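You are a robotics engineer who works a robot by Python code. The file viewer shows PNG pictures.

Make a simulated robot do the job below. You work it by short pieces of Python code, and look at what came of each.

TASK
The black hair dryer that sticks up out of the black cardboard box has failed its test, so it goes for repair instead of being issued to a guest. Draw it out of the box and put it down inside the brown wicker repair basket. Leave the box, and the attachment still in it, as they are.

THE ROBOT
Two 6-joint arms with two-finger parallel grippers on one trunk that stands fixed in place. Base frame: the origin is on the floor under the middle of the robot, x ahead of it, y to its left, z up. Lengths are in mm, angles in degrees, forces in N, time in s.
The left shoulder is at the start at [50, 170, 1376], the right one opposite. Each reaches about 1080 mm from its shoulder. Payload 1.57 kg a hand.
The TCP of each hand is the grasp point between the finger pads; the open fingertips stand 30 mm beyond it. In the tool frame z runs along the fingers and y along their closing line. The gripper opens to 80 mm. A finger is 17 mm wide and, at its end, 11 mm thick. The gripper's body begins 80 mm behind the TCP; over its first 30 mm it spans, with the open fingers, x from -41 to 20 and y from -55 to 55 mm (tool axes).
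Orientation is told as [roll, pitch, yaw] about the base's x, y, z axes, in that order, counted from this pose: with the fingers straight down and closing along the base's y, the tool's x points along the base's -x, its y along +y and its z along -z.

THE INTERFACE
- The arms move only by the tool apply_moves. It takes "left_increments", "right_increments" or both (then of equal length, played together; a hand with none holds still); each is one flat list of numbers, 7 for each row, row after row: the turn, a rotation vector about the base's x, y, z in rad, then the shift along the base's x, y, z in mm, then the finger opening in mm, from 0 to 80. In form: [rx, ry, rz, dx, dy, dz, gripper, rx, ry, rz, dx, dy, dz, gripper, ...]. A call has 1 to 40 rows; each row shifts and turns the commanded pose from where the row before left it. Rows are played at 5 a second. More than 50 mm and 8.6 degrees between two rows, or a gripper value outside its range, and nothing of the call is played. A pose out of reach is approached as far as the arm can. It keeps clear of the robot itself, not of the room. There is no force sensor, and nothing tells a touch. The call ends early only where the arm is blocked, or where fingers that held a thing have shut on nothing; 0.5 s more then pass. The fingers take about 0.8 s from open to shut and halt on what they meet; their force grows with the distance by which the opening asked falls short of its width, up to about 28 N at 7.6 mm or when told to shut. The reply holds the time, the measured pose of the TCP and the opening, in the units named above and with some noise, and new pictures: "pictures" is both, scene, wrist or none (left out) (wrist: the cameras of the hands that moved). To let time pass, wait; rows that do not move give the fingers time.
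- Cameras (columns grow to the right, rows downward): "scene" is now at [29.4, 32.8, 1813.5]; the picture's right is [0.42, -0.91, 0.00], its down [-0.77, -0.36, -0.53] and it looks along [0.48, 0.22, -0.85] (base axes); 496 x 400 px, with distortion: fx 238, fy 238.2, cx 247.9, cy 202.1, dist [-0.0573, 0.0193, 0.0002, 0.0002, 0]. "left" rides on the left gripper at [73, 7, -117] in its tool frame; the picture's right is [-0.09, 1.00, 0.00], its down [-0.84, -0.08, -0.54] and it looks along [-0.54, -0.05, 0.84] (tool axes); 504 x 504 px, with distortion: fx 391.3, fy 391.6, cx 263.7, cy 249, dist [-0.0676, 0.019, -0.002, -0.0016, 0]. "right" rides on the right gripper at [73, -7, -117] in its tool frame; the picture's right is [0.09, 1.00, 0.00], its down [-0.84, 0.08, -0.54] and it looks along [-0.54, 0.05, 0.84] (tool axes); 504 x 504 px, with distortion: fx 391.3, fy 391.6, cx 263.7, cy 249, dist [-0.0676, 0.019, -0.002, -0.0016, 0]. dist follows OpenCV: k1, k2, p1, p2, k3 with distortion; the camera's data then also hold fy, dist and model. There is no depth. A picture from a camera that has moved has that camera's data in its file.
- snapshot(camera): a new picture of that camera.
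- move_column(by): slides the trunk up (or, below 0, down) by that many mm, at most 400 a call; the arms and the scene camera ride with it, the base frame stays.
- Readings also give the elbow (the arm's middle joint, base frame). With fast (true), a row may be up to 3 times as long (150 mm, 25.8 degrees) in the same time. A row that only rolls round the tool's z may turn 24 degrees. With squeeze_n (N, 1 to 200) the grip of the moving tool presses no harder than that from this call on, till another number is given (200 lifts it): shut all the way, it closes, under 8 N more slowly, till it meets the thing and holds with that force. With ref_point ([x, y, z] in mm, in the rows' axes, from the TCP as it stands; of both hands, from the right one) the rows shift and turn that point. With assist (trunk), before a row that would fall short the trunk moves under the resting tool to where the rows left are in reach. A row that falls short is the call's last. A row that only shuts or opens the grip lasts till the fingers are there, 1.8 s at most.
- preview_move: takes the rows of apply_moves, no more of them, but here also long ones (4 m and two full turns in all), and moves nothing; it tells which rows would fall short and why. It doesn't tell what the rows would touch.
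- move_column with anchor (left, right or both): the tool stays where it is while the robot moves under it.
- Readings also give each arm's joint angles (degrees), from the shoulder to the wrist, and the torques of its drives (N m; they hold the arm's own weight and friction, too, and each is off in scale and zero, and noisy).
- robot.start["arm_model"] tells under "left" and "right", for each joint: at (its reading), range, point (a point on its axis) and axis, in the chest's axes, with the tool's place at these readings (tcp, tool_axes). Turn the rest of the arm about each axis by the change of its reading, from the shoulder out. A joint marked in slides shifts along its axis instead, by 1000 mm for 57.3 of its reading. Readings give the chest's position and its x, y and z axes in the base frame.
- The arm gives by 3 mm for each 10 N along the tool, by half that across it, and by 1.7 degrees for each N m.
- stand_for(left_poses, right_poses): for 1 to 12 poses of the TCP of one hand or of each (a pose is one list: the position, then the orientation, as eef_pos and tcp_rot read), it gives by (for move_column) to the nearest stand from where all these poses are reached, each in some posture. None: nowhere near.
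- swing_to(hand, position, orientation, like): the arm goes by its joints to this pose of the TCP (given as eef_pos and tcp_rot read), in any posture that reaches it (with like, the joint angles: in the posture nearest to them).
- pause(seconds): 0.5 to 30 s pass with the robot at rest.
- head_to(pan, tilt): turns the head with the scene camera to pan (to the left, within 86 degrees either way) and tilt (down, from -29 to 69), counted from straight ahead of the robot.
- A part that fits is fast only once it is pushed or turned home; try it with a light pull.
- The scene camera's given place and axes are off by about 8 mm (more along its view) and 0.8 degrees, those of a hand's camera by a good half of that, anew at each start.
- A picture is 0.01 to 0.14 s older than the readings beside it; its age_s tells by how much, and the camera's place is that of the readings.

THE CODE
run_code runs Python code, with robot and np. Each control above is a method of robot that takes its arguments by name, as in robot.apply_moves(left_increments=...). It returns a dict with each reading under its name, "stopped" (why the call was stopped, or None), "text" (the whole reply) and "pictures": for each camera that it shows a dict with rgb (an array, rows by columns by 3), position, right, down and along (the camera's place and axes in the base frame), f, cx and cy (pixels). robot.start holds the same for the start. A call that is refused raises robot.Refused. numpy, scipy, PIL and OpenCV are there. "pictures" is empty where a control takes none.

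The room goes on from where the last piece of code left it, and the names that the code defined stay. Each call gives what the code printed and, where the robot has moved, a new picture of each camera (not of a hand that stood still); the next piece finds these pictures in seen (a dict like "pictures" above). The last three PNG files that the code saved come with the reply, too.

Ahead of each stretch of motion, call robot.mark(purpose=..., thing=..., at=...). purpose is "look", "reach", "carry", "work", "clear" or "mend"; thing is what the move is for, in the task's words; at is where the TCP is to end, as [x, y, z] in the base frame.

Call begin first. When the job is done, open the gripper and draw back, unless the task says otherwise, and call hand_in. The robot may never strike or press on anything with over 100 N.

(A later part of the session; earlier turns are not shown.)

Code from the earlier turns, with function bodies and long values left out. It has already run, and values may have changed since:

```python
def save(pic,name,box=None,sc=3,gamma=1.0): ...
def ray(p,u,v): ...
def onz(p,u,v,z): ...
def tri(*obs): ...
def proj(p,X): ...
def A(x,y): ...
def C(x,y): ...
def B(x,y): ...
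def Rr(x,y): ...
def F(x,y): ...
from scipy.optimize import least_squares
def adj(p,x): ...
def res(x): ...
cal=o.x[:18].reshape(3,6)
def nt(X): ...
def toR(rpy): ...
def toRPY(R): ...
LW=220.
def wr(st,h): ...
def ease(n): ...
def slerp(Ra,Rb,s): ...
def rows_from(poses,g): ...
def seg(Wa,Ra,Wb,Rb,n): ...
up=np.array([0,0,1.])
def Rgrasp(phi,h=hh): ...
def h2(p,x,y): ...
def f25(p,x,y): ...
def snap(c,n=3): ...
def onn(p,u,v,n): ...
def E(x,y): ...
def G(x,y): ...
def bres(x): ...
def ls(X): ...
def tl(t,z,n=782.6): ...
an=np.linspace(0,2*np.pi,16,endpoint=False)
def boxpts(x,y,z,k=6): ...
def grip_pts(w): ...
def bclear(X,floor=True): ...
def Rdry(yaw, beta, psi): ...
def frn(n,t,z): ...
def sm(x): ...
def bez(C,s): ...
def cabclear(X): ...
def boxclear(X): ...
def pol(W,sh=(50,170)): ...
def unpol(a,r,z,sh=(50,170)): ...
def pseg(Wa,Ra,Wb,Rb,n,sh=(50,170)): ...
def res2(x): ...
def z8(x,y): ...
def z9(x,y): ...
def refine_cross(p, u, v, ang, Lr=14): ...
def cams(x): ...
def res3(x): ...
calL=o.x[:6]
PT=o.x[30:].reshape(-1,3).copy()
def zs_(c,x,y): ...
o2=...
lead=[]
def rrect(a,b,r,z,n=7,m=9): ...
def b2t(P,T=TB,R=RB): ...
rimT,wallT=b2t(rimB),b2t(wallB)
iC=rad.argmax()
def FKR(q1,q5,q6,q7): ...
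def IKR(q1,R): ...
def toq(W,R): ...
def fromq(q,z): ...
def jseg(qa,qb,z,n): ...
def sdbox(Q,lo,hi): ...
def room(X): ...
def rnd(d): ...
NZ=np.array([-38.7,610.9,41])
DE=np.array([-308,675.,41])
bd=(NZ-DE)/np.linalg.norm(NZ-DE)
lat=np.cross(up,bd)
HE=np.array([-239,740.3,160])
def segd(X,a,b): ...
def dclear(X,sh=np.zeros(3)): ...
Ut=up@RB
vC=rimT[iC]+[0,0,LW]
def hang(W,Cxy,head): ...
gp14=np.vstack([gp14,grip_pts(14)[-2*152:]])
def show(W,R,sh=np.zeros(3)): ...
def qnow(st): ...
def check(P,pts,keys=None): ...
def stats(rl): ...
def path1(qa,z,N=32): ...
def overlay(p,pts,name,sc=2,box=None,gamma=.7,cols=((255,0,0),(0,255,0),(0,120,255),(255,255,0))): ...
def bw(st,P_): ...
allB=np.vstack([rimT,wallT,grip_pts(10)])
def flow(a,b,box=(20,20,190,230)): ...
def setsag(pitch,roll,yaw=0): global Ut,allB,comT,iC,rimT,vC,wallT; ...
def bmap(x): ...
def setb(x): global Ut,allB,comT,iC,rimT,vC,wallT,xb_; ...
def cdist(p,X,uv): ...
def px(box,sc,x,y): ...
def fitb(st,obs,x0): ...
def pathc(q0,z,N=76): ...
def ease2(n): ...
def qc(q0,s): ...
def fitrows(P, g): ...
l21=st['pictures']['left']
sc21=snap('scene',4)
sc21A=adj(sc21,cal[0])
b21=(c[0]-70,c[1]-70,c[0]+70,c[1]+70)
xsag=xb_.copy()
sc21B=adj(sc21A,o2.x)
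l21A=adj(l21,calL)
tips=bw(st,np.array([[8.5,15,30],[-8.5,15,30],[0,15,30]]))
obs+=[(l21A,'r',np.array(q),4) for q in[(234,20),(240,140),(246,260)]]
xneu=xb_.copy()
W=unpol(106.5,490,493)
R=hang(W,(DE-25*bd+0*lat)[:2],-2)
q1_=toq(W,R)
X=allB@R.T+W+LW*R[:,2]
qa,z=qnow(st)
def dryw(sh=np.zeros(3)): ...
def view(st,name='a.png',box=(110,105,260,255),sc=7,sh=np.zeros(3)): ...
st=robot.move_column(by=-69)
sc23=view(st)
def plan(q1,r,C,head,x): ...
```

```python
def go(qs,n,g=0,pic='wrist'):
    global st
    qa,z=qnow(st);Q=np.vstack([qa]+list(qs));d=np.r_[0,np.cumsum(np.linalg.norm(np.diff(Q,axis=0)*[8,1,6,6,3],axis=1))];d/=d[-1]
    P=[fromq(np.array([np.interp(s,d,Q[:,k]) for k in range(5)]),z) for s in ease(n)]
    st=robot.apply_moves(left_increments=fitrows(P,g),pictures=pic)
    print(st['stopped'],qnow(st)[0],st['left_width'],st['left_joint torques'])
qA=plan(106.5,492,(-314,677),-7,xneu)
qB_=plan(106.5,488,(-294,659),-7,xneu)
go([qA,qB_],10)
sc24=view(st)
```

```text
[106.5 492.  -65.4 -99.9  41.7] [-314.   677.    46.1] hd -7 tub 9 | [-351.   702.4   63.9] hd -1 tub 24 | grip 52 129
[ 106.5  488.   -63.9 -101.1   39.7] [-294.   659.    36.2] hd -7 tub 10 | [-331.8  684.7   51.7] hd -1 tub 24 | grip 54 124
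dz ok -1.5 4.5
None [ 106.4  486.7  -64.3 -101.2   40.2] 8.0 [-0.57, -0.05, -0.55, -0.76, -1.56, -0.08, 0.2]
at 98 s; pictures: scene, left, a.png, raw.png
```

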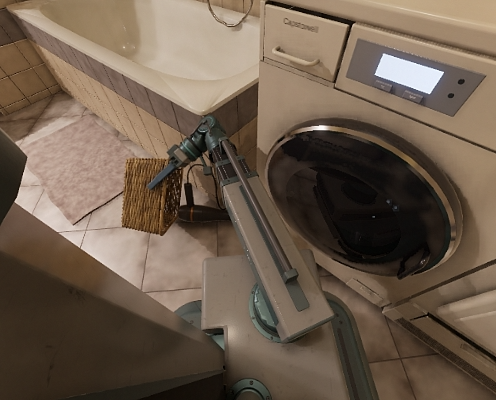

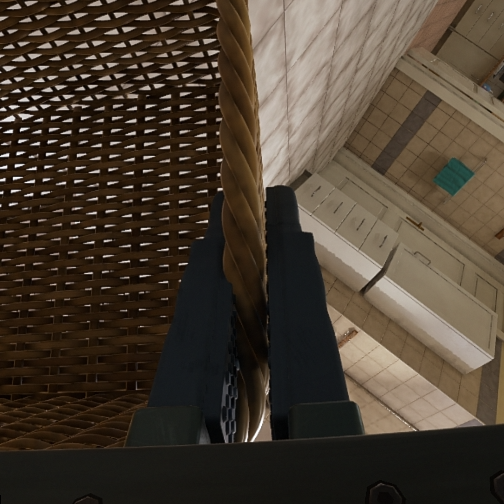

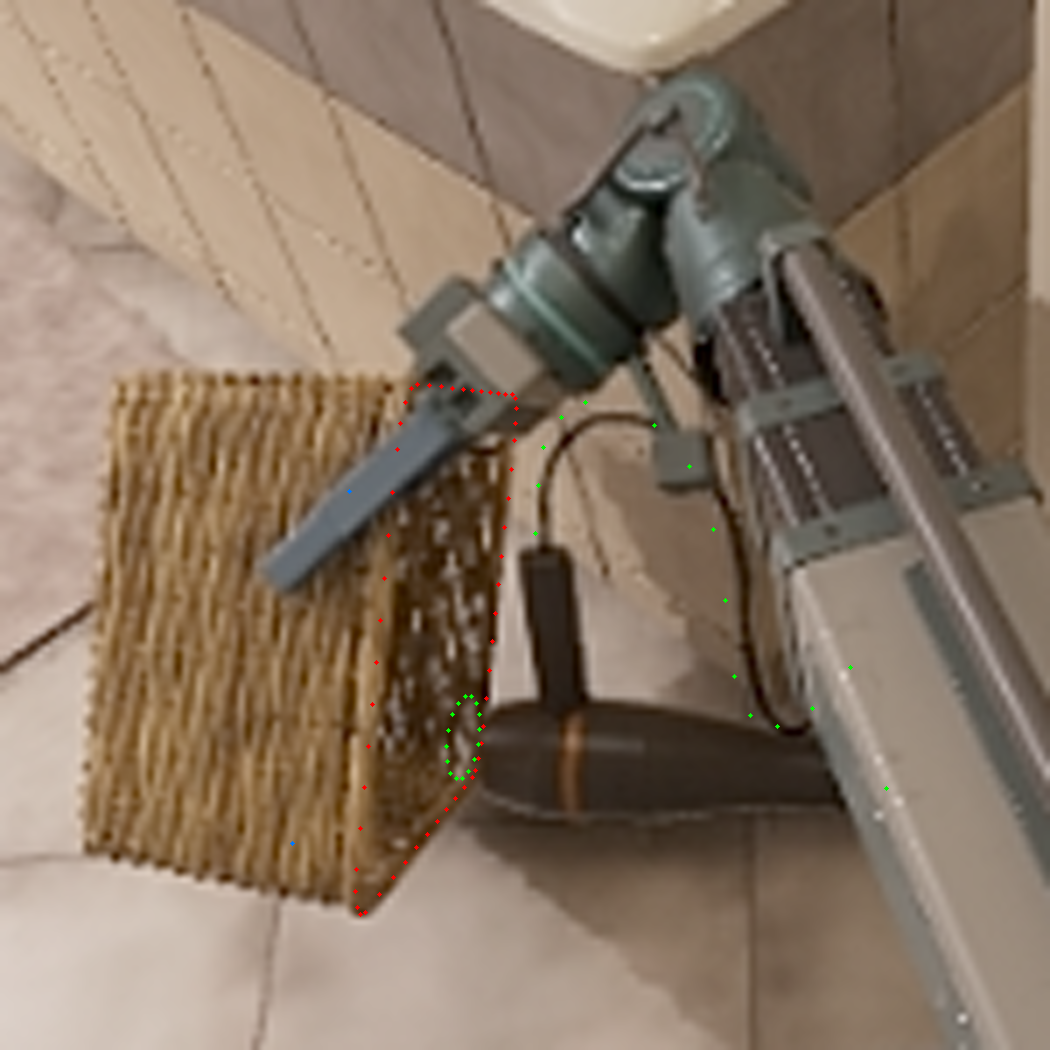

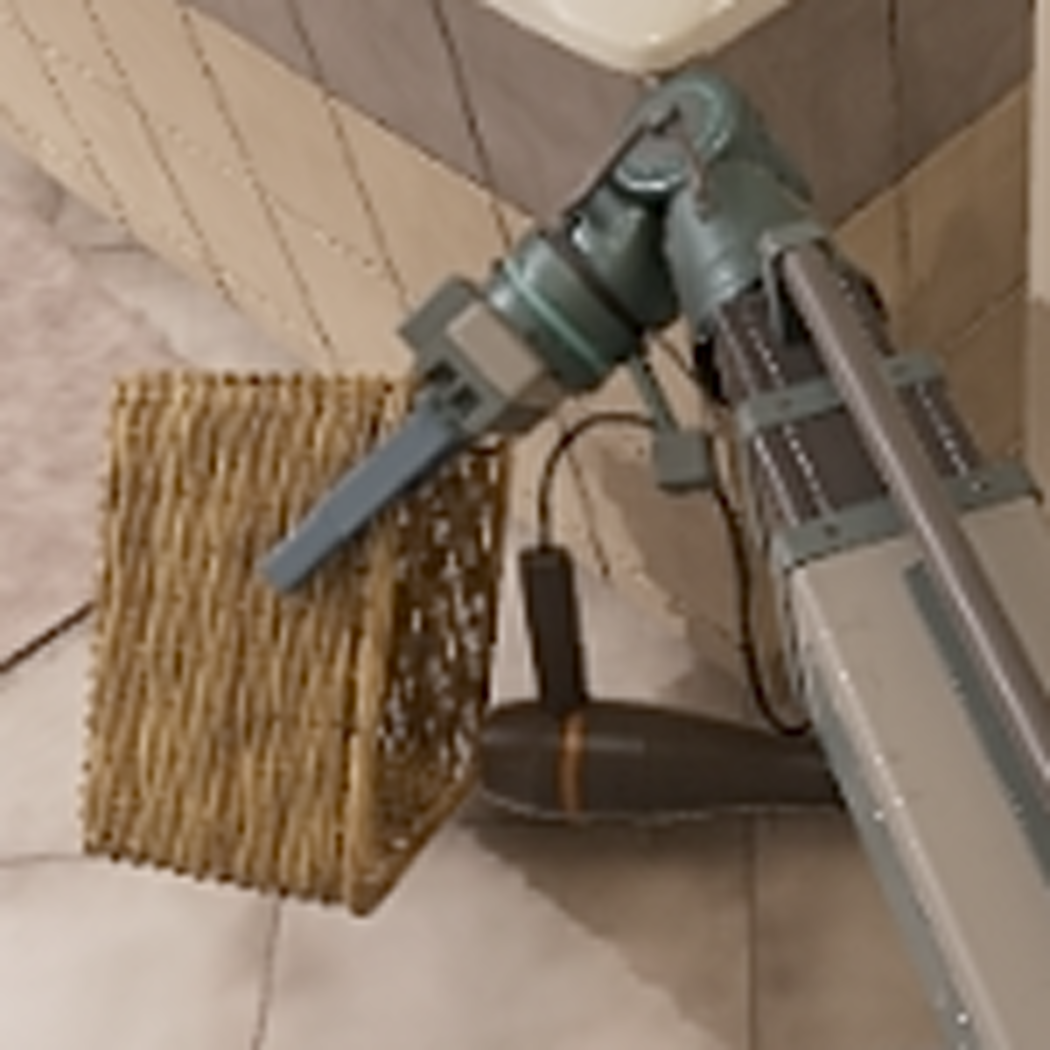

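```python
VB=(110,105)
def dpose(p,ring,bar,he):
    a=onz(p,*px(VB,7,*ring),41);b=onz(p,*px(VB,7,*bar),41);d=(b-a)/np.linalg.norm(b-a);l=np.cross(up,d);O=a-12*d
    r=least_squares(lambda x:proj(p,O+x[1]*d+141*(np.sin(x[0])*l+np.cos(x[0])*up))[0]-px(VB,7,*he),[.5,-5]).x
    H=O+r[1]*d+141*(np.sin(r[0])*l+np.cos(r[0])*up)
    print('O',O,nt(O),'heading',np.degrees(np.arctan2(d[1],d[0])).round(1),'lean',np.degrees(r[0]).round(1),'b',r[1].round(1),'dome',O-52*d,'HE',H,nt(H))
dpose(sc23,(550,746),(820,780),(534,535))
dpose(sc24,(579,759),(815,771),(546,556))
setb(xneu);show(*wr(st,'left'))
plan(106.5,460,(-275,658),-4,xneu)
plan(106.5,430,(-260,657),-4,xneu)
plan(106.5,405,(-245,656),-3,xneu)
plan(106.5,405,(-230,655),0,xneu)
plan(106.5,405,(-215,654),4,xneu);
```

```text
O [-263.1  665.5   41. ] [ 284.6 -656.6   41. ] heading -13.8 lean 33.4 b 4.7 dome [-313.6  678.    41. ] HE [-239.9  739.9  158.7] [ 353.5 -692.8  158.7]
O [-244.3  652.9   41. ] [ 288.9 -634.4   41. ] heading -8.9 lean 27.4 b 4.2 dome [-295.6  661.    41. ] HE [-230.   716.4  166.1] [ 344.  -669.2  166.1]
 q [ 106.4  486.7  -64.3 -101.2   40.2] T [-262.   540.9  401. ] U [ 97.4 -11.3 -19.4] low [-297.5  658.7   40. ] 
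   basket {'tub': 19, 'mach': 274, 'box': 731, 'cab': 1327, 'base': 144, 'floor': 40} {'barrel': -14, 'handle': 22, 'lead': 33} contact lat,z -19 41 grip 54 200
[ 106.5  460.   -60.4 -101.2   43.8] [-275.   658.    33.3] hd -4 tub 11 | [-314.   675.7   49.4] hd 2 tub 29 | grip 70 109
[106.5 430.  -58.4 -99.3  46.1] [-260.   657.    34.3] hd -4 tub 9 | [-299.   674.1   50.9] hd 2 tub 27 | grip 92 99
[106.5 405.  -56.1 -98.3  48.6] [-245.3  650.5   35.2] hd -3 tub 8 | [-284.5  671.9   52.2] hd 3 tub 28 | grip 113 93
[ 106.5  405.   -53.1 -100.7   50.7] [-230.   649.5   29.3] hd 0 tub 10 | [-271.   668.4   44.9] hd 7 tub 33 | grip 115 84
[ 106.5  405.   -49.7 -103.3   53.3] [-214.7  648.5   23.9] hd 4 tub 14 | [-257.4  664.5   37.9] hd 10 tub 40 | grip 118 75
at 98 s; pictures: none, as the robot has not moved
```

```python
go([plan(106.5,445,(-266,657),-4,xneu)],10)
sc25=view(st)
```

```text
[ 106.5  445.   -59.3 -100.3   44.8] [-266.   657.    32.9] hd -4 tub 9 | [-305.   674.6   49.1] hd 2 tub 27 | grip 80 104
dz ok -3.0 1.5
None [ 106.5  445.7  -59.4 -100.3   44.2] 8.0 [-0.73, -0.04, -0.25, -0.12, -1.34, -0.05, 0.12]
at 101 s; pictures: scene, left, a.png, raw.png
```

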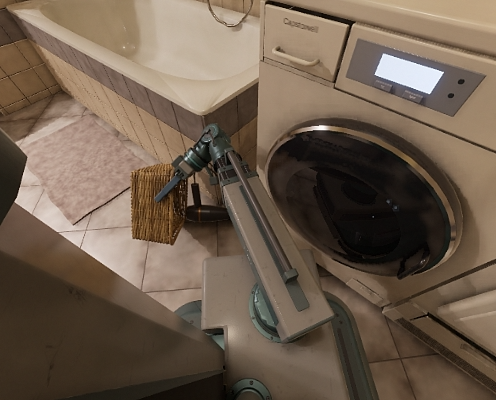

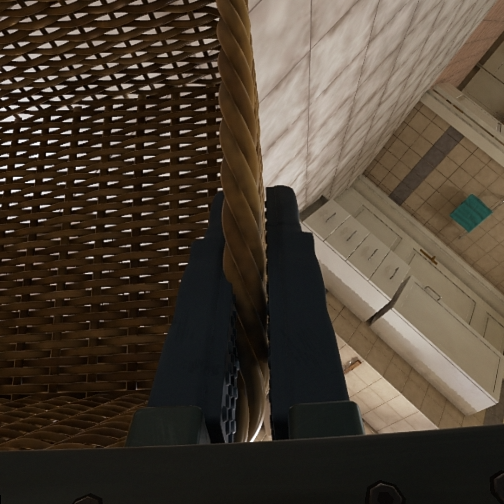

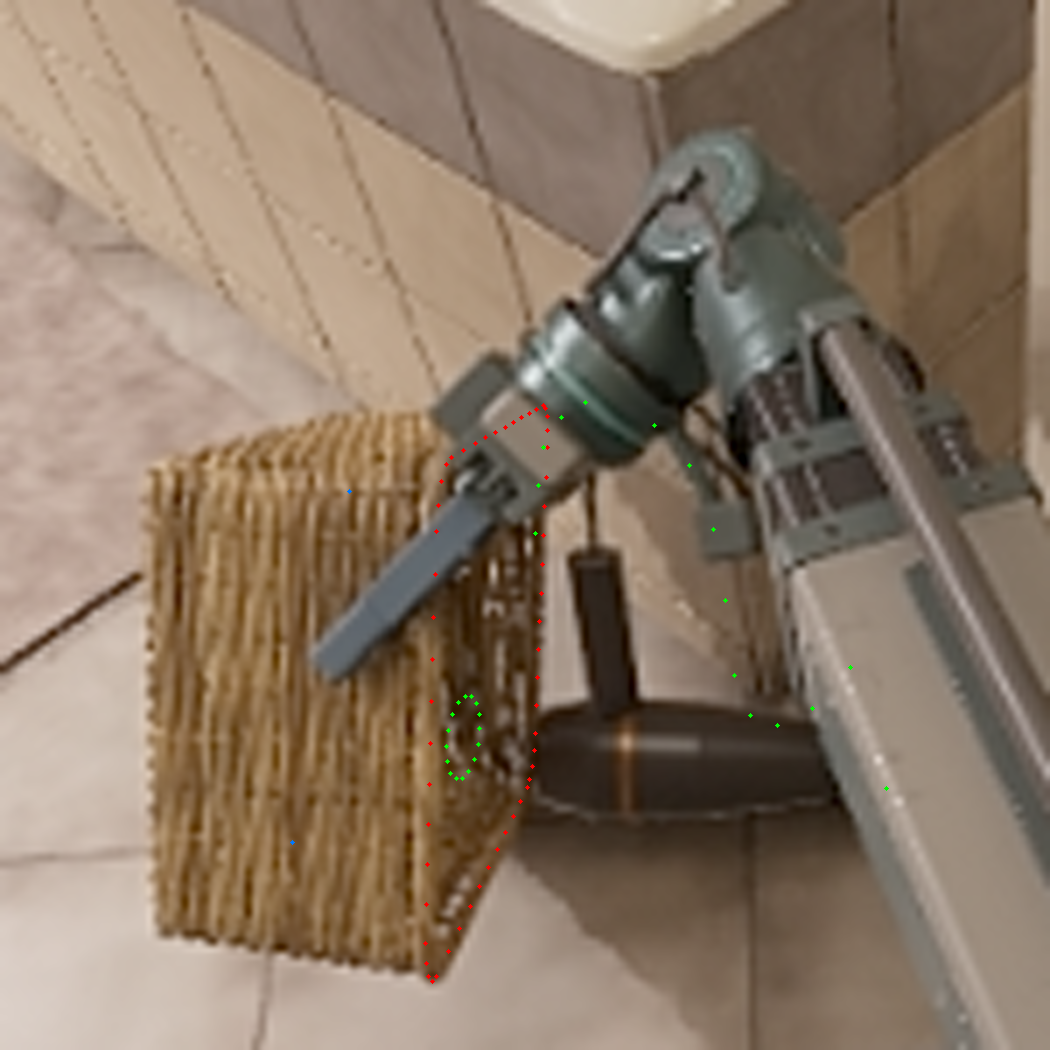

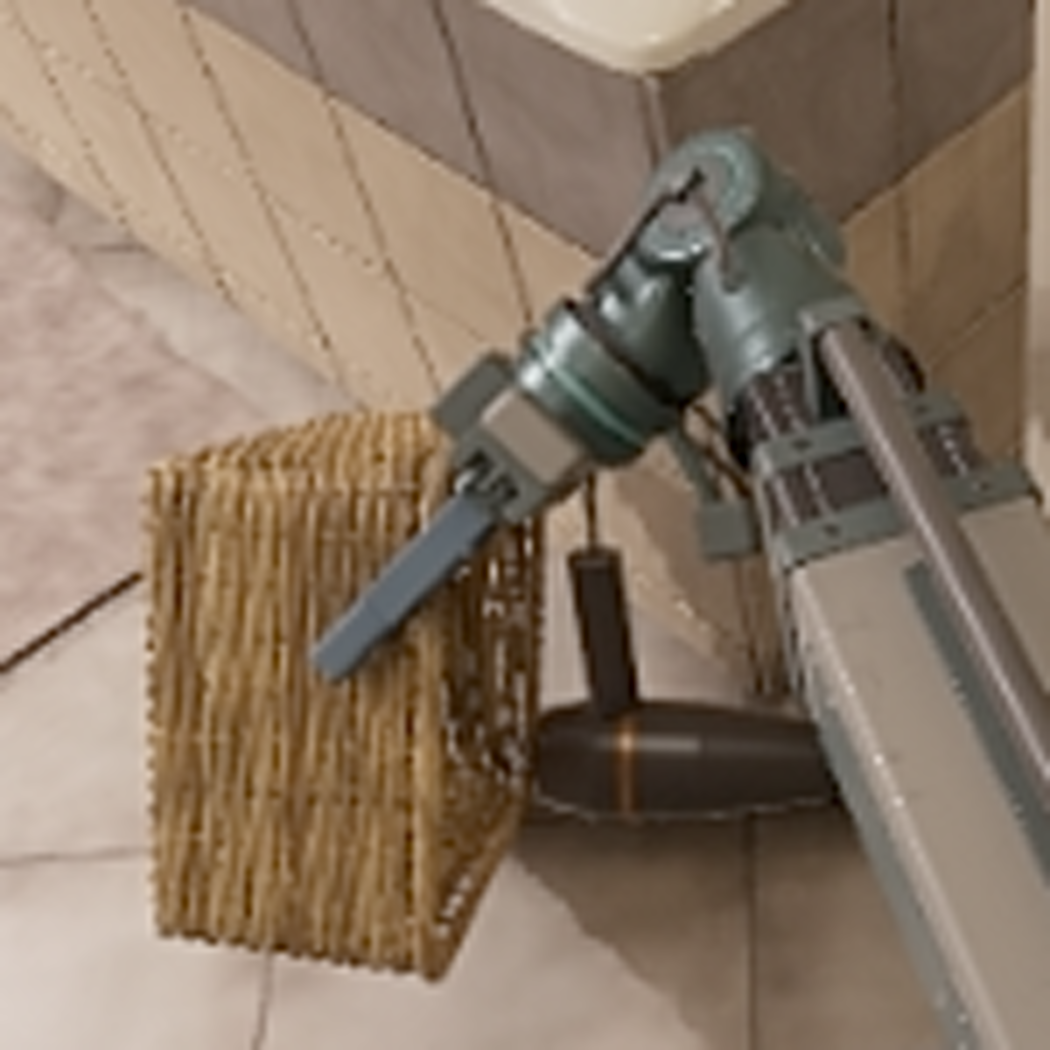

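```python
dpose(sc25,(633,759),(815,764),(595,557))
O0=np.array([-263.1,665.5,41])
def dframe(hd,th):
    hd,th=np.radians([hd,th]);d=np.array([np.cos(hd),np.sin(hd),0]);l=np.cross(up,d);h=np.sin(th)*l+np.cos(th)*up;return np.stack([d,h,np.cos(th)*l-np.sin(th)*up],1)
leadW=np.array(lead[:4]+[[-175,760,243]]+lead[4:])
leadD=(leadW-O0)@dframe(-13.8,33.4);print(leadD)
for O,hd,th in[((-213,651),-6,27),((-213,651),-6,18),((-185,652),-6,20),((-185,652),-6,12),((-185,660),-20,20),((-170,652),-10,12),((-185,662),-40,22)]:
    X=leadD[1:8]@dframe(hd,th).T+np.r_[O,41]
    print(O,hd,th,[tuple(int(v) for v in nt(x))+(round(min(np.linalg.norm(x-unpol(a,r,493.5)) for r in range(400,510,10) for a in(101,104,107))),) for x in X])
```

```text
O [-209.8  649.2   41. ] [ 310.7 -607.4   41. ] heading -7.4 lean 26.7 b 1.3 dome [-261.4  655.9   41. ] HE [-200.4  711.8  167. ] [ 361.7 -645.   167. ]
[[  9.6 174.7  -4.7]
 [ 14.9 199.5  -9.2]
 [ 26.1 218.8  -8.7]
 [ 40.8 228.8  -8.9]
 [ 63.  230.7 -17. ]
 [ 86.6 223.3 -22.2]
 [108.8 202.7 -26.8]
 [120.1 161.5 -11.7]
 [128.5 118.3 -13.5]
 [131.1  63.2   2.2]
 [141.2  36.6   5.2]
 [158.3  30.8   6.9]
 [174.7  33.   34.5]
 [191.6  49.1  72.5]]
(-213, 651) -6 27 [(383, -651, 222, 298), (397, -648, 239, 282), (409, -639, 248, 270), (418, -618, 254, 258), (427, -594, 249, 256), (431, -569, 233, 266), (434, -557, 190, 307)]
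(-213, 651) -6 18 [(360, -632, 233, 282), (372, -628, 251, 263), (383, -618, 261, 250), (392, -596, 265, 238), (401, -573, 260, 238), (407, -549, 242, 253), (415, -542, 198, 297)]
(-185, 652) -6 20 [(385, -617, 231, 277), (398, -613, 249, 259), (410, -604, 259, 248), (418, -582, 263, 238), (427, -559, 258, 240), (432, -535, 240, 255), (440, -526, 196, 298)]
(-185, 652) -6 12 [(364, -600, 238, 267), (375, -594, 256, 247), (386, -584, 266, 234), (394, -562, 270, 226), (403, -540, 263, 230), (411, -517, 244, 249), (422, -512, 201, 292)]
(-185, 660) -20 20 [(396, -609, 231, 275), (407, -602, 249, 256), (416, -590, 259, 244), (419, -566, 263, 235), (422, -542, 258, 237), (421, -517, 240, 253), (426, -507, 196, 297)]
(-170, 652) -10 12 [(375, -587, 238, 263), (386, -581, 256, 243), (396, -570, 266, 231), (402, -547, 270, 225), (410, -524, 263, 230), (416, -501, 244, 249), (427, -495, 201, 292)]
(-185, 662) -40 22 [(404, -589, 229, 272), (413, -579, 247, 253), (418, -565, 256, 242), (413, -542, 261, 234), (407, -518, 256, 237), (397, -495, 239, 255), (397, -483, 195, 298)]
at 101 s; pictures: none, as the robot has not moved
```

```python
go([plan(106.5,408,(-239,657),-1,xneu)],9)
sc26=view(st)
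```

```text
[ 106.5  408.   -54.5 -100.    50. ] [-239.1  651.5   32.1] hd -1 tub 10 | [-279.4  671.2   48.4] hd 6 tub 32 | grip 112 88
dz ok -1.5 3.0
None [ 106.2  409.3  -54.7 -100.2   50.1] 8.0 [-0.97, -0.04, 0.32, -0.25, -1.13, 0.15, 0.19]
at 103 s; pictures: scene, left, a.png, raw.png
```

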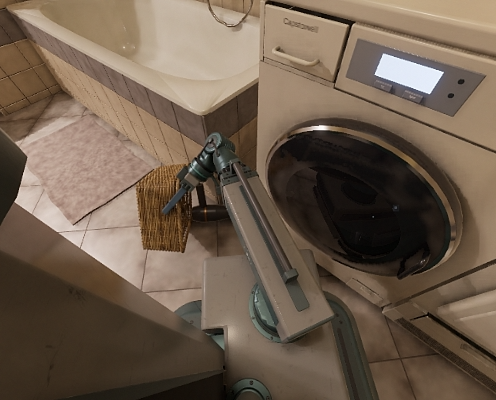

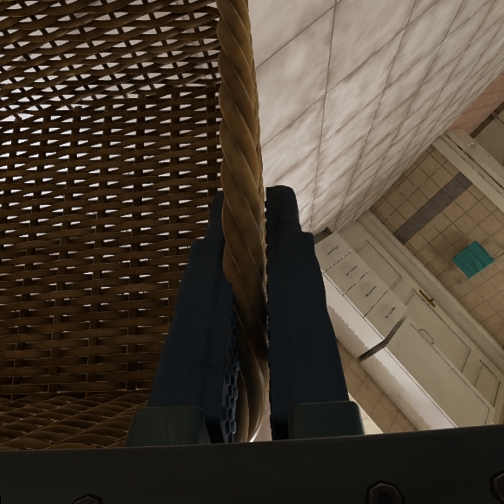

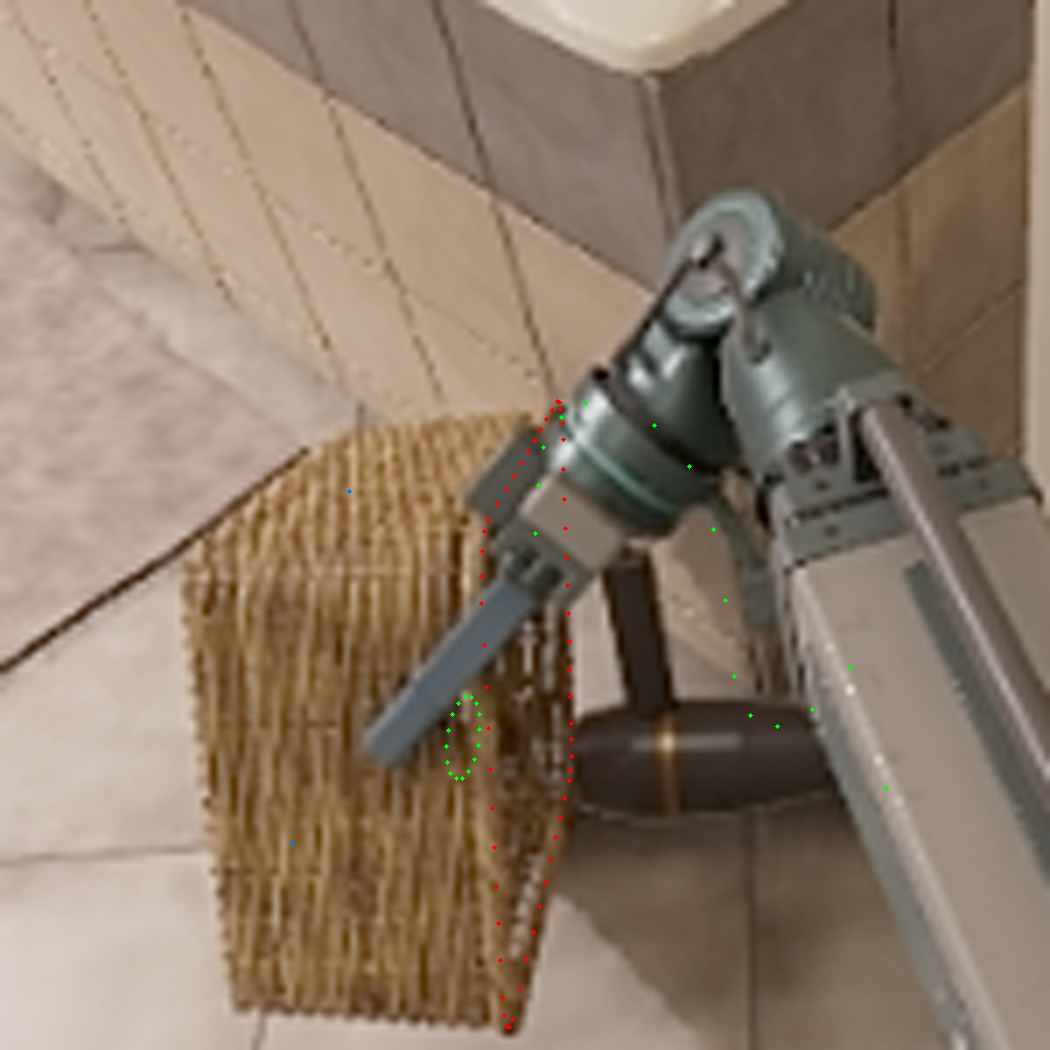

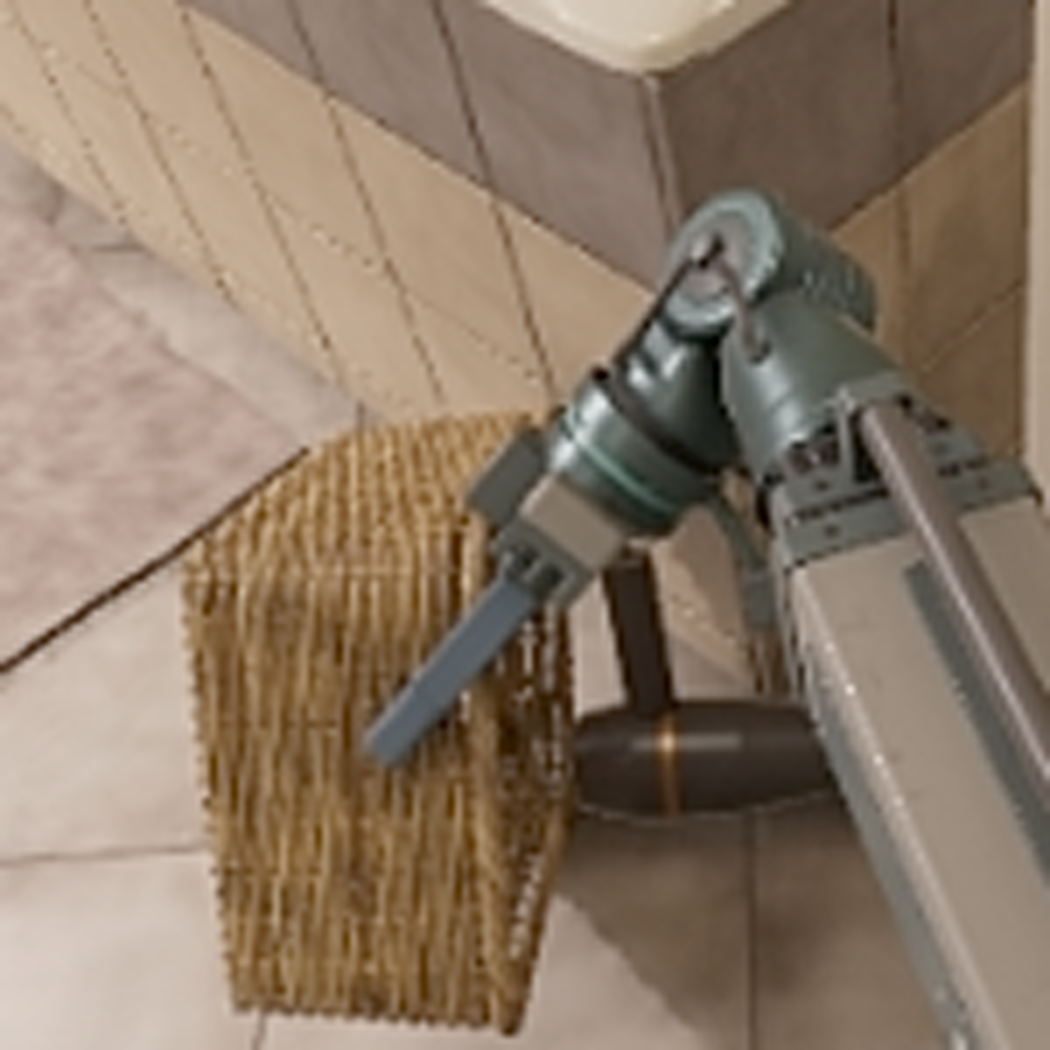

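```python
dpose(sc26,(673,757),(815,754),(628,556))
go([plan(106.5,406,(-220,656),3,xneu)],7)
sc27=view(st,'b.png')
go([plan(106.5,408,(-240,657),1,xneu)],10)
go([plan(106.3,485,(-300,660),0,xneu)],9)
sc28=view(st)
```

```text
O [-184.5  647.7   41. ] [ 327.5 -588.5   41. ] heading -4.2 lean 26.6 b -0.7 dome [-236.4  651.5   41. ] HE [-180.6  710.7  167.1] [ 374.8 -630.2  167.1]
[ 106.5  406.   -50.6 -102.6   52.8] [-219.7  650.5   25.7] hd 3 tub 13 | [-262.1  667.2   40.2] hd 10 tub 38 | grip 117 77
dz ok 6.0 6.0
None [ 106.5  408.4  -53.5 -100.8   50.8] 8.0 [-0.12, -0.01, 0.35, -0.23, -1.2, 0.17, 0.26]
[ 106.5  408.   -53.7 -101.2   51.7] [-239.9  651.5   32.4] hd 1 tub 16 | [-281.   669.7   48.8] hd 8 tub 39 | grip 114 85
dz ok -6.0 4.5
None [ 106.6  408.1  -53.5 -100.9   51.5] 8.0 [0.24, -0.06, -0.15, -0.48, -1.59, 0.18, 0.41]
[ 106.3  485.   -62.3 -105.3   45.8] [-300.   660.    40.3] hd 0 tub 27 | [-339.6  675.    57.6] hd 6 tub 47 | grip 59 110
dz ok -1.5 3.0
None [ 106.2  484.7  -62.2 -105.2   46.1] 8.0 [-0.36, -0.03, -0.69, -0.79, -1.81, 0.05, 0.45]
at 108 s; pictures: scene, left, b.png, a.png, raw.png
```

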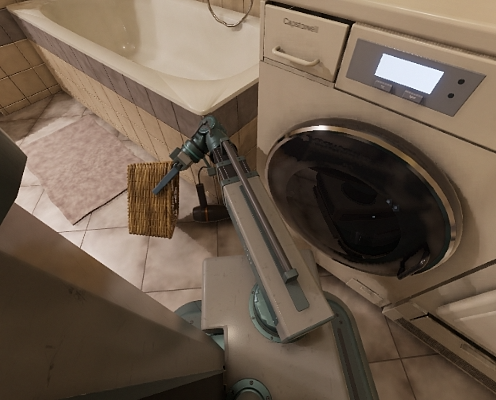

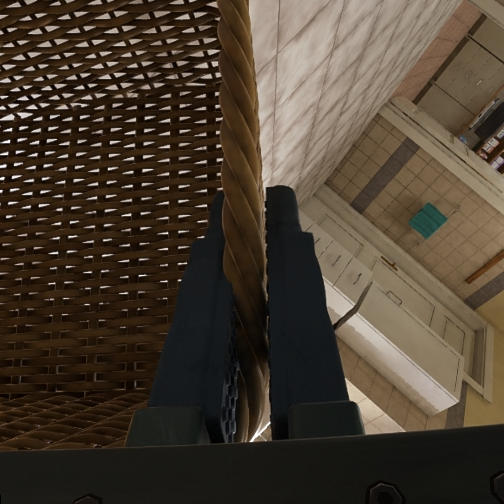

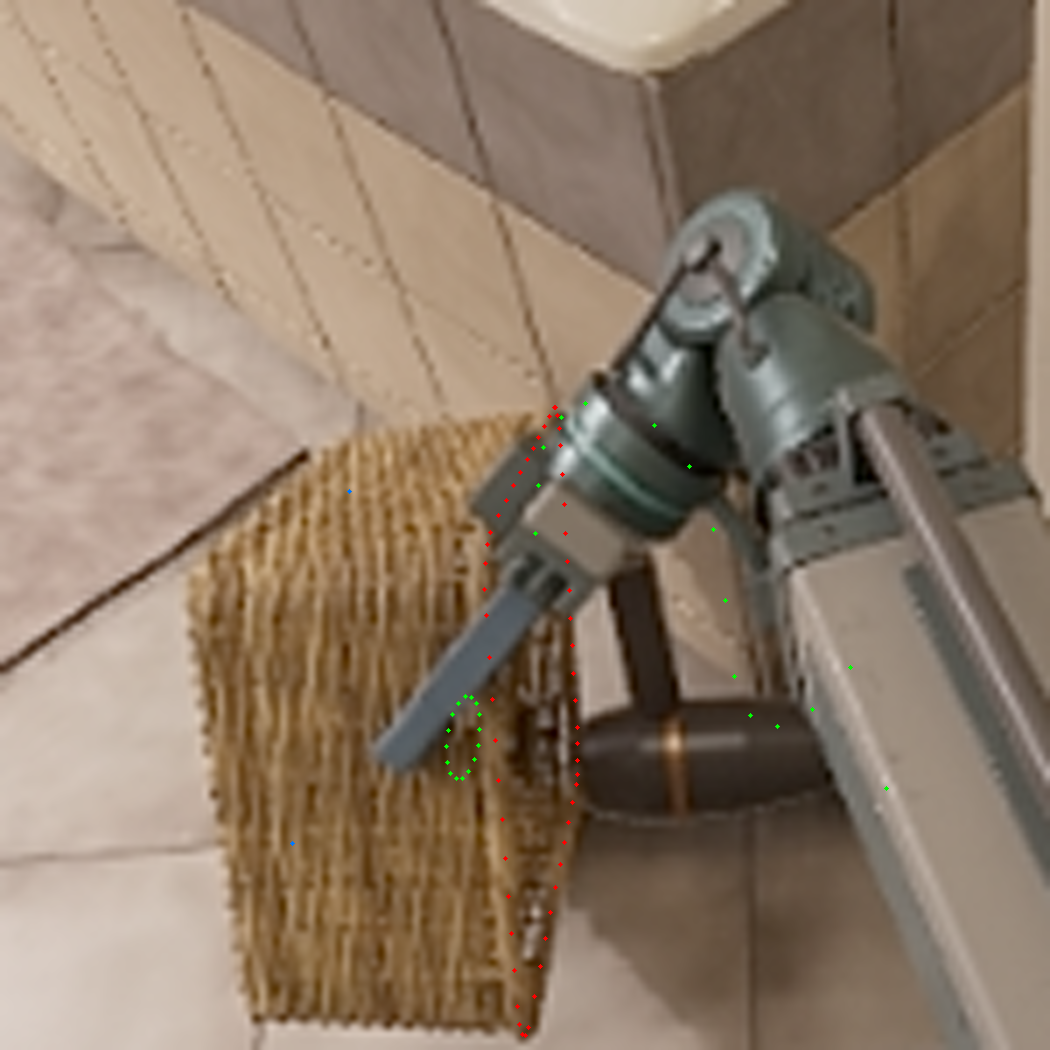

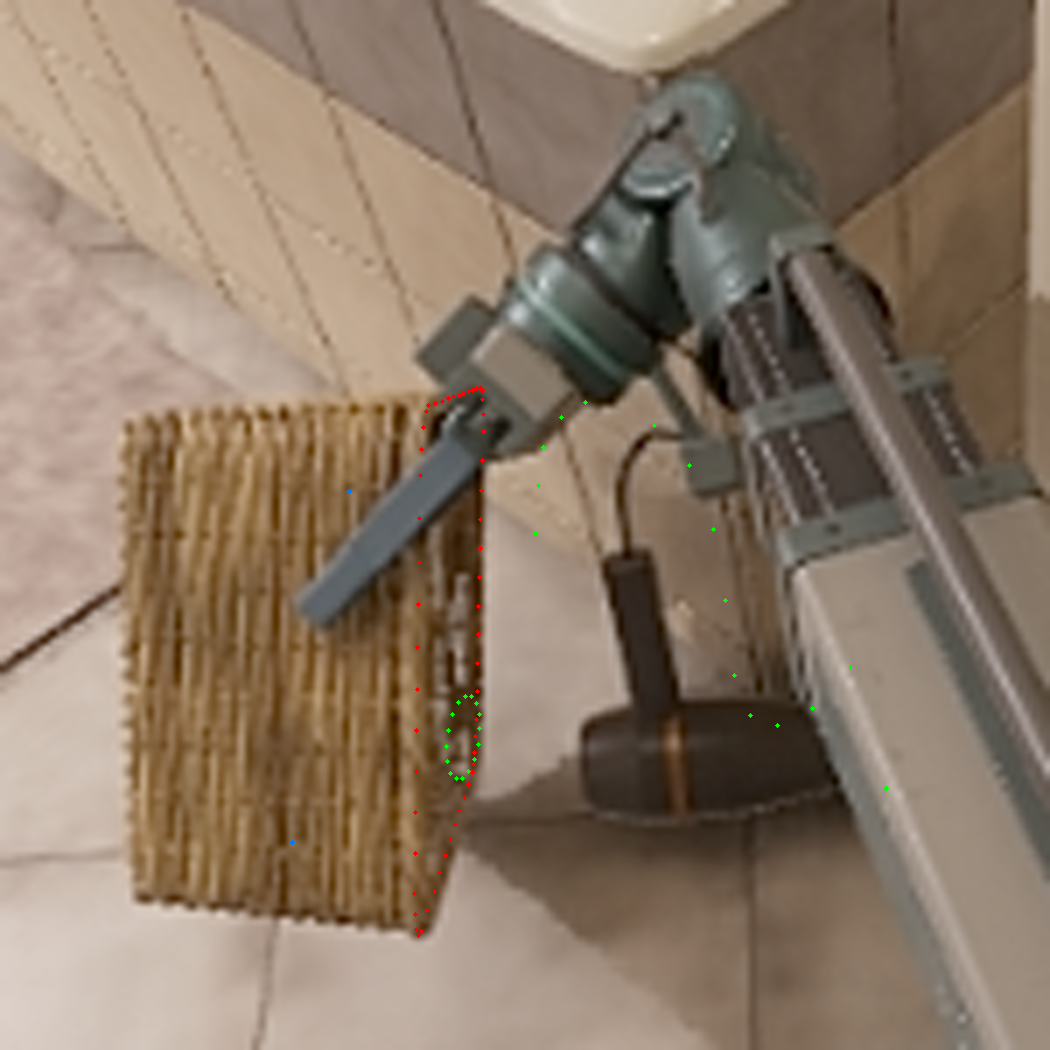

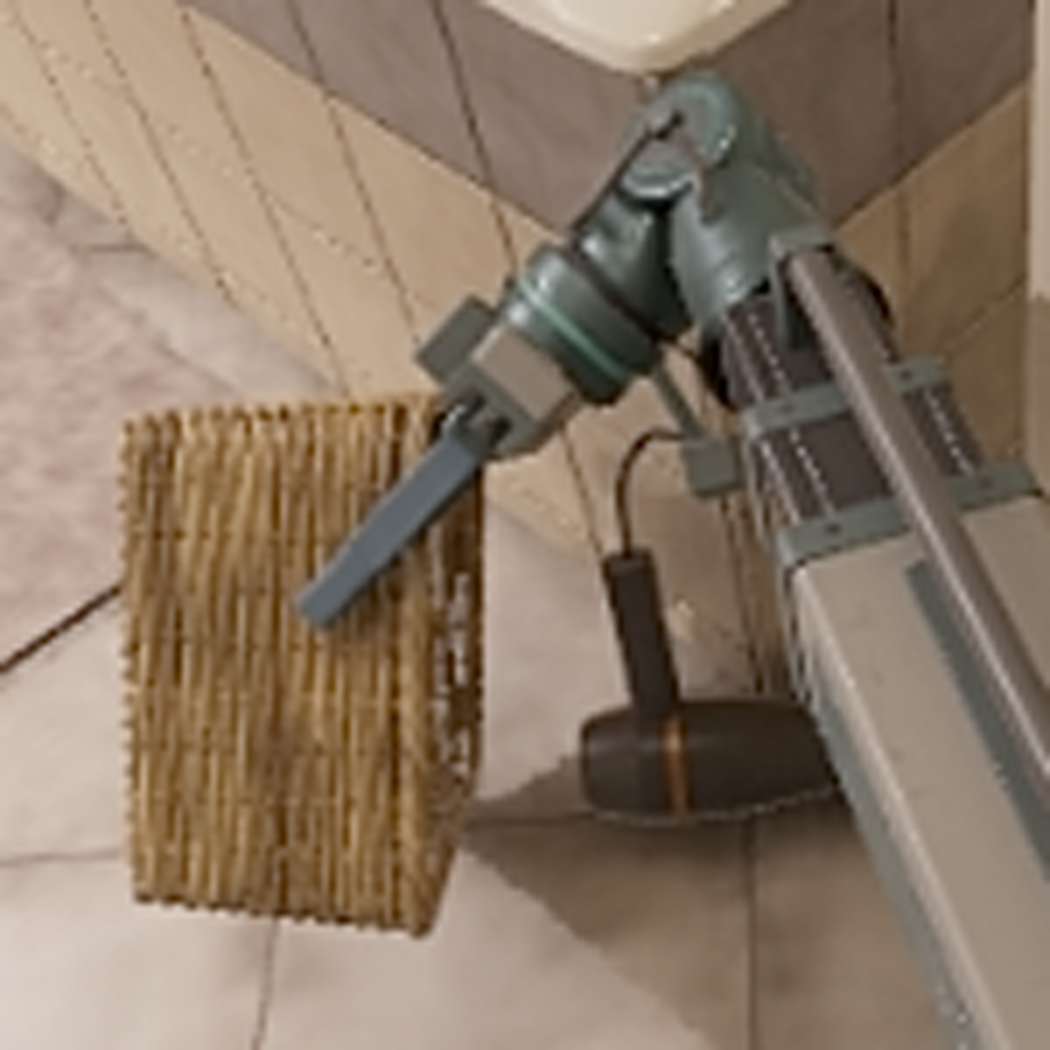

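```python
dpose(sc28,(680,759),(815,753),(628,562))
for q in[(620,500),(630,460),(655,435),(688,437)]:
    print(q,[nt(onz(sc28,*px(VB,7,*q),z)) for z in(220,240,260)])
O=np.array([-181,646,41]);X=leadD@dframe(-3,26).T+O
print([nt(x) for x in X[:8]])
cn=np.array([frn(424,-571,z) for z in range(0,501,50)])
overlay(sc28,[X,cn],'a.png',7,(110,105,260,255))
print(st['text'])
```

```text
O [-179.9  645.3   41. ] [ 329.  -583.5   41. ] heading -2.6 lean 24.7 b -2.9 dome [-231.9  647.6   41. ] HE [-180.1  704.3  169.1] [ 370.6 -625.4  169.1]
(620, 500) [array([ 376.5, -625.4,  220. ]), array([ 366.8, -610.2,  240. ]), array([ 357.1, -595. ,  260. ])]
(630, 460) [array([ 401.3, -643.1,  220. ]), array([ 391. , -627.4,  240. ]), array([ 380.6, -611.7,  260. ])]
(655, 435) [array([ 424.3, -645.9,  220. ]), array([ 413.3, -630.1,  240. ]), array([ 402.3, -614.3,  260. ])]
(688, 437) [array([ 435.4, -629.6,  220. ]), array([ 424.1, -614.3,  240. ]), array([ 412.8, -598.9,  260. ])]
[array([ 389. , -626.1,  200. ]), array([ 397.6, -626.7,  224.3]), array([ 411.7, -624.4,  241.4]), array([ 424.7, -616.2,  250.5]), array([ 434.8, -595.4,  255.8]), array([ 444.7, -572.6,  251.4]), array([ 449.7, -547.3,  235. ]), array([ 453.9, -535.9,  191.3])]
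clock: 108.0
left_eef_pos: [-249.5, 527.8, 394.3]
left_tcp_rot: [57.3, -33.6, 142.8]
left_width: 8.0
left_joint angles: [106.3, 0.0, 2.4, 2.4, -62.2, -105.1, 46.1]
left_joint torques: [-0.36, -0.03, -0.69, -0.79, -1.81, 0.05, 0.45]
left_elbow: [-56.4, 542.4, 494.0]
right_eef_pos: [541.3, -234.2, 306.6]
right_tcp_rot: [1.1, -32.0, 37.1]
right_width: 80.2
right_joint angles: [19.1, 0.0, 0.2, 1.2, 28.1, -73.8, -60.5]
right_joint torques: [0.02, 0.06, 0.21, 0.16, 0.46, 0.26, 0.0]
right_elbow: [357.0, -273.9, 493.0]
left joints allow a turn about the tool's z of: [210.0, -120.0]
trunk travel left (down, up): [0.0, 970.0]
chest position: [0.6, 0.4, 494.6]
chest axes: [[1.0, 0.0, 0.0001], [0.0, 1.0, -0.0008], [-0.0001, 0.0008, 1.0]]
head pan, tilt: [85.1, 55.0]
at 108 s; pictures: a.png
```

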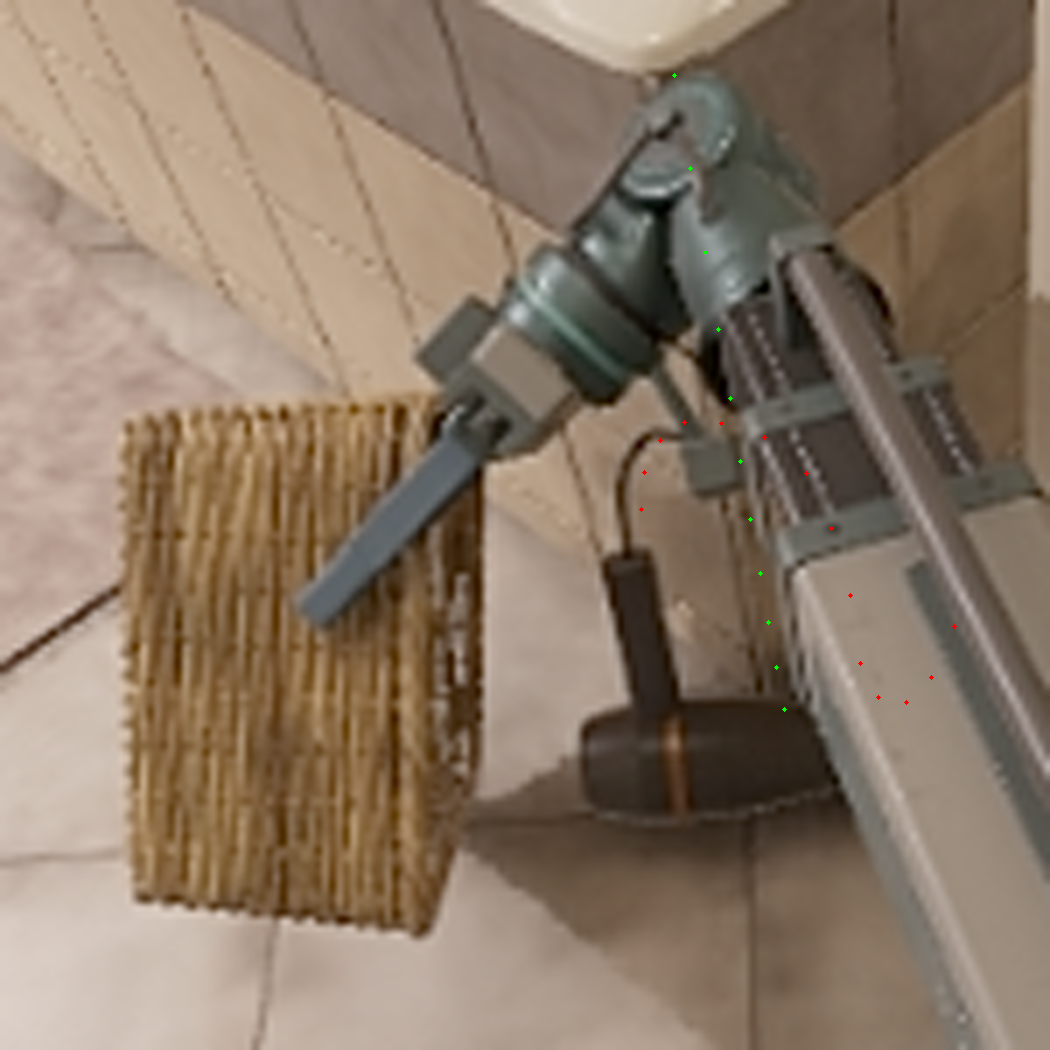

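```python
Q=[plan(106.1,415,(-246,653),2,xneu),plan(106.1,412,(-216,647),5,xneu),plan(106.1,412,(-196,646),9,xneu)]
for q in Q:
    W,R=fromq(q,493);print(rnd(room(np.vstack([rimT,wallT])@R.T+W+LW*R[:,2])),(gp14@R.T+W+LW*R[:,2])[432:560].min(0),R@Ut*100)
go(Q[:1],9)
go(Q[1:2],10)
sc29=view(st)
```

```text
[ 106.1  415.   -54.7 -102.7   51.7] [-245.9  647.5   32.9] hd 2 tub 20 | [-286.9  665.4   49.4] hd 8 tub 43 | grip 107 83
[ 106.1  412.   -50.  -105.5   53.5] [-215.5  641.5   21.9] hd 5 tub 19 | [-258.7  656.8   35.5] hd 12 tub 46 | grip 113 71
[ 106.1  412.   -46.  -108.2   56.1] [-195.2  640.6   15.6] hd 9 tub 21 | [-239.8  652.8   27.2] hd 15 tub 51 | grip 116 61
{'tub': 27, 'mach': 237, 'box': 724, 'cab': 1307, 'base': 95, 'floor': 33} [-103.6  454.3  363. ] [ 99.2   3.1 -12.6]
{'tub': 26, 'mach': 226, 'box': 724, 'cab': 1307, 'base': 88, 'floor': 22} [-95.  453.1 362. ] [99.4  9.1 -5.3]
{'tub': 28, 'mach': 216, 'box': 723, 'cab': 1305, 'base': 87, 'floor': 16} [-88.2 456.  361.5] [98.8 15.5  0.2]
dz ok -3.0 3.0
None [ 106.2  415.2  -54.6 -102.9   51.2] 8.0 [0.31, -0.06, 0.22, 0.05, -1.71, -0.02, 0.39]
dz ok -3.0 6.0
None [ 105.9  411.7  -50.8 -105.6   53.8] 8.0 [-1.01, -0.04, -0.12, -0.3, -1.06, -0.11, 0.04]
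at 113 s; pictures: scene, left, a.png, raw.png
```

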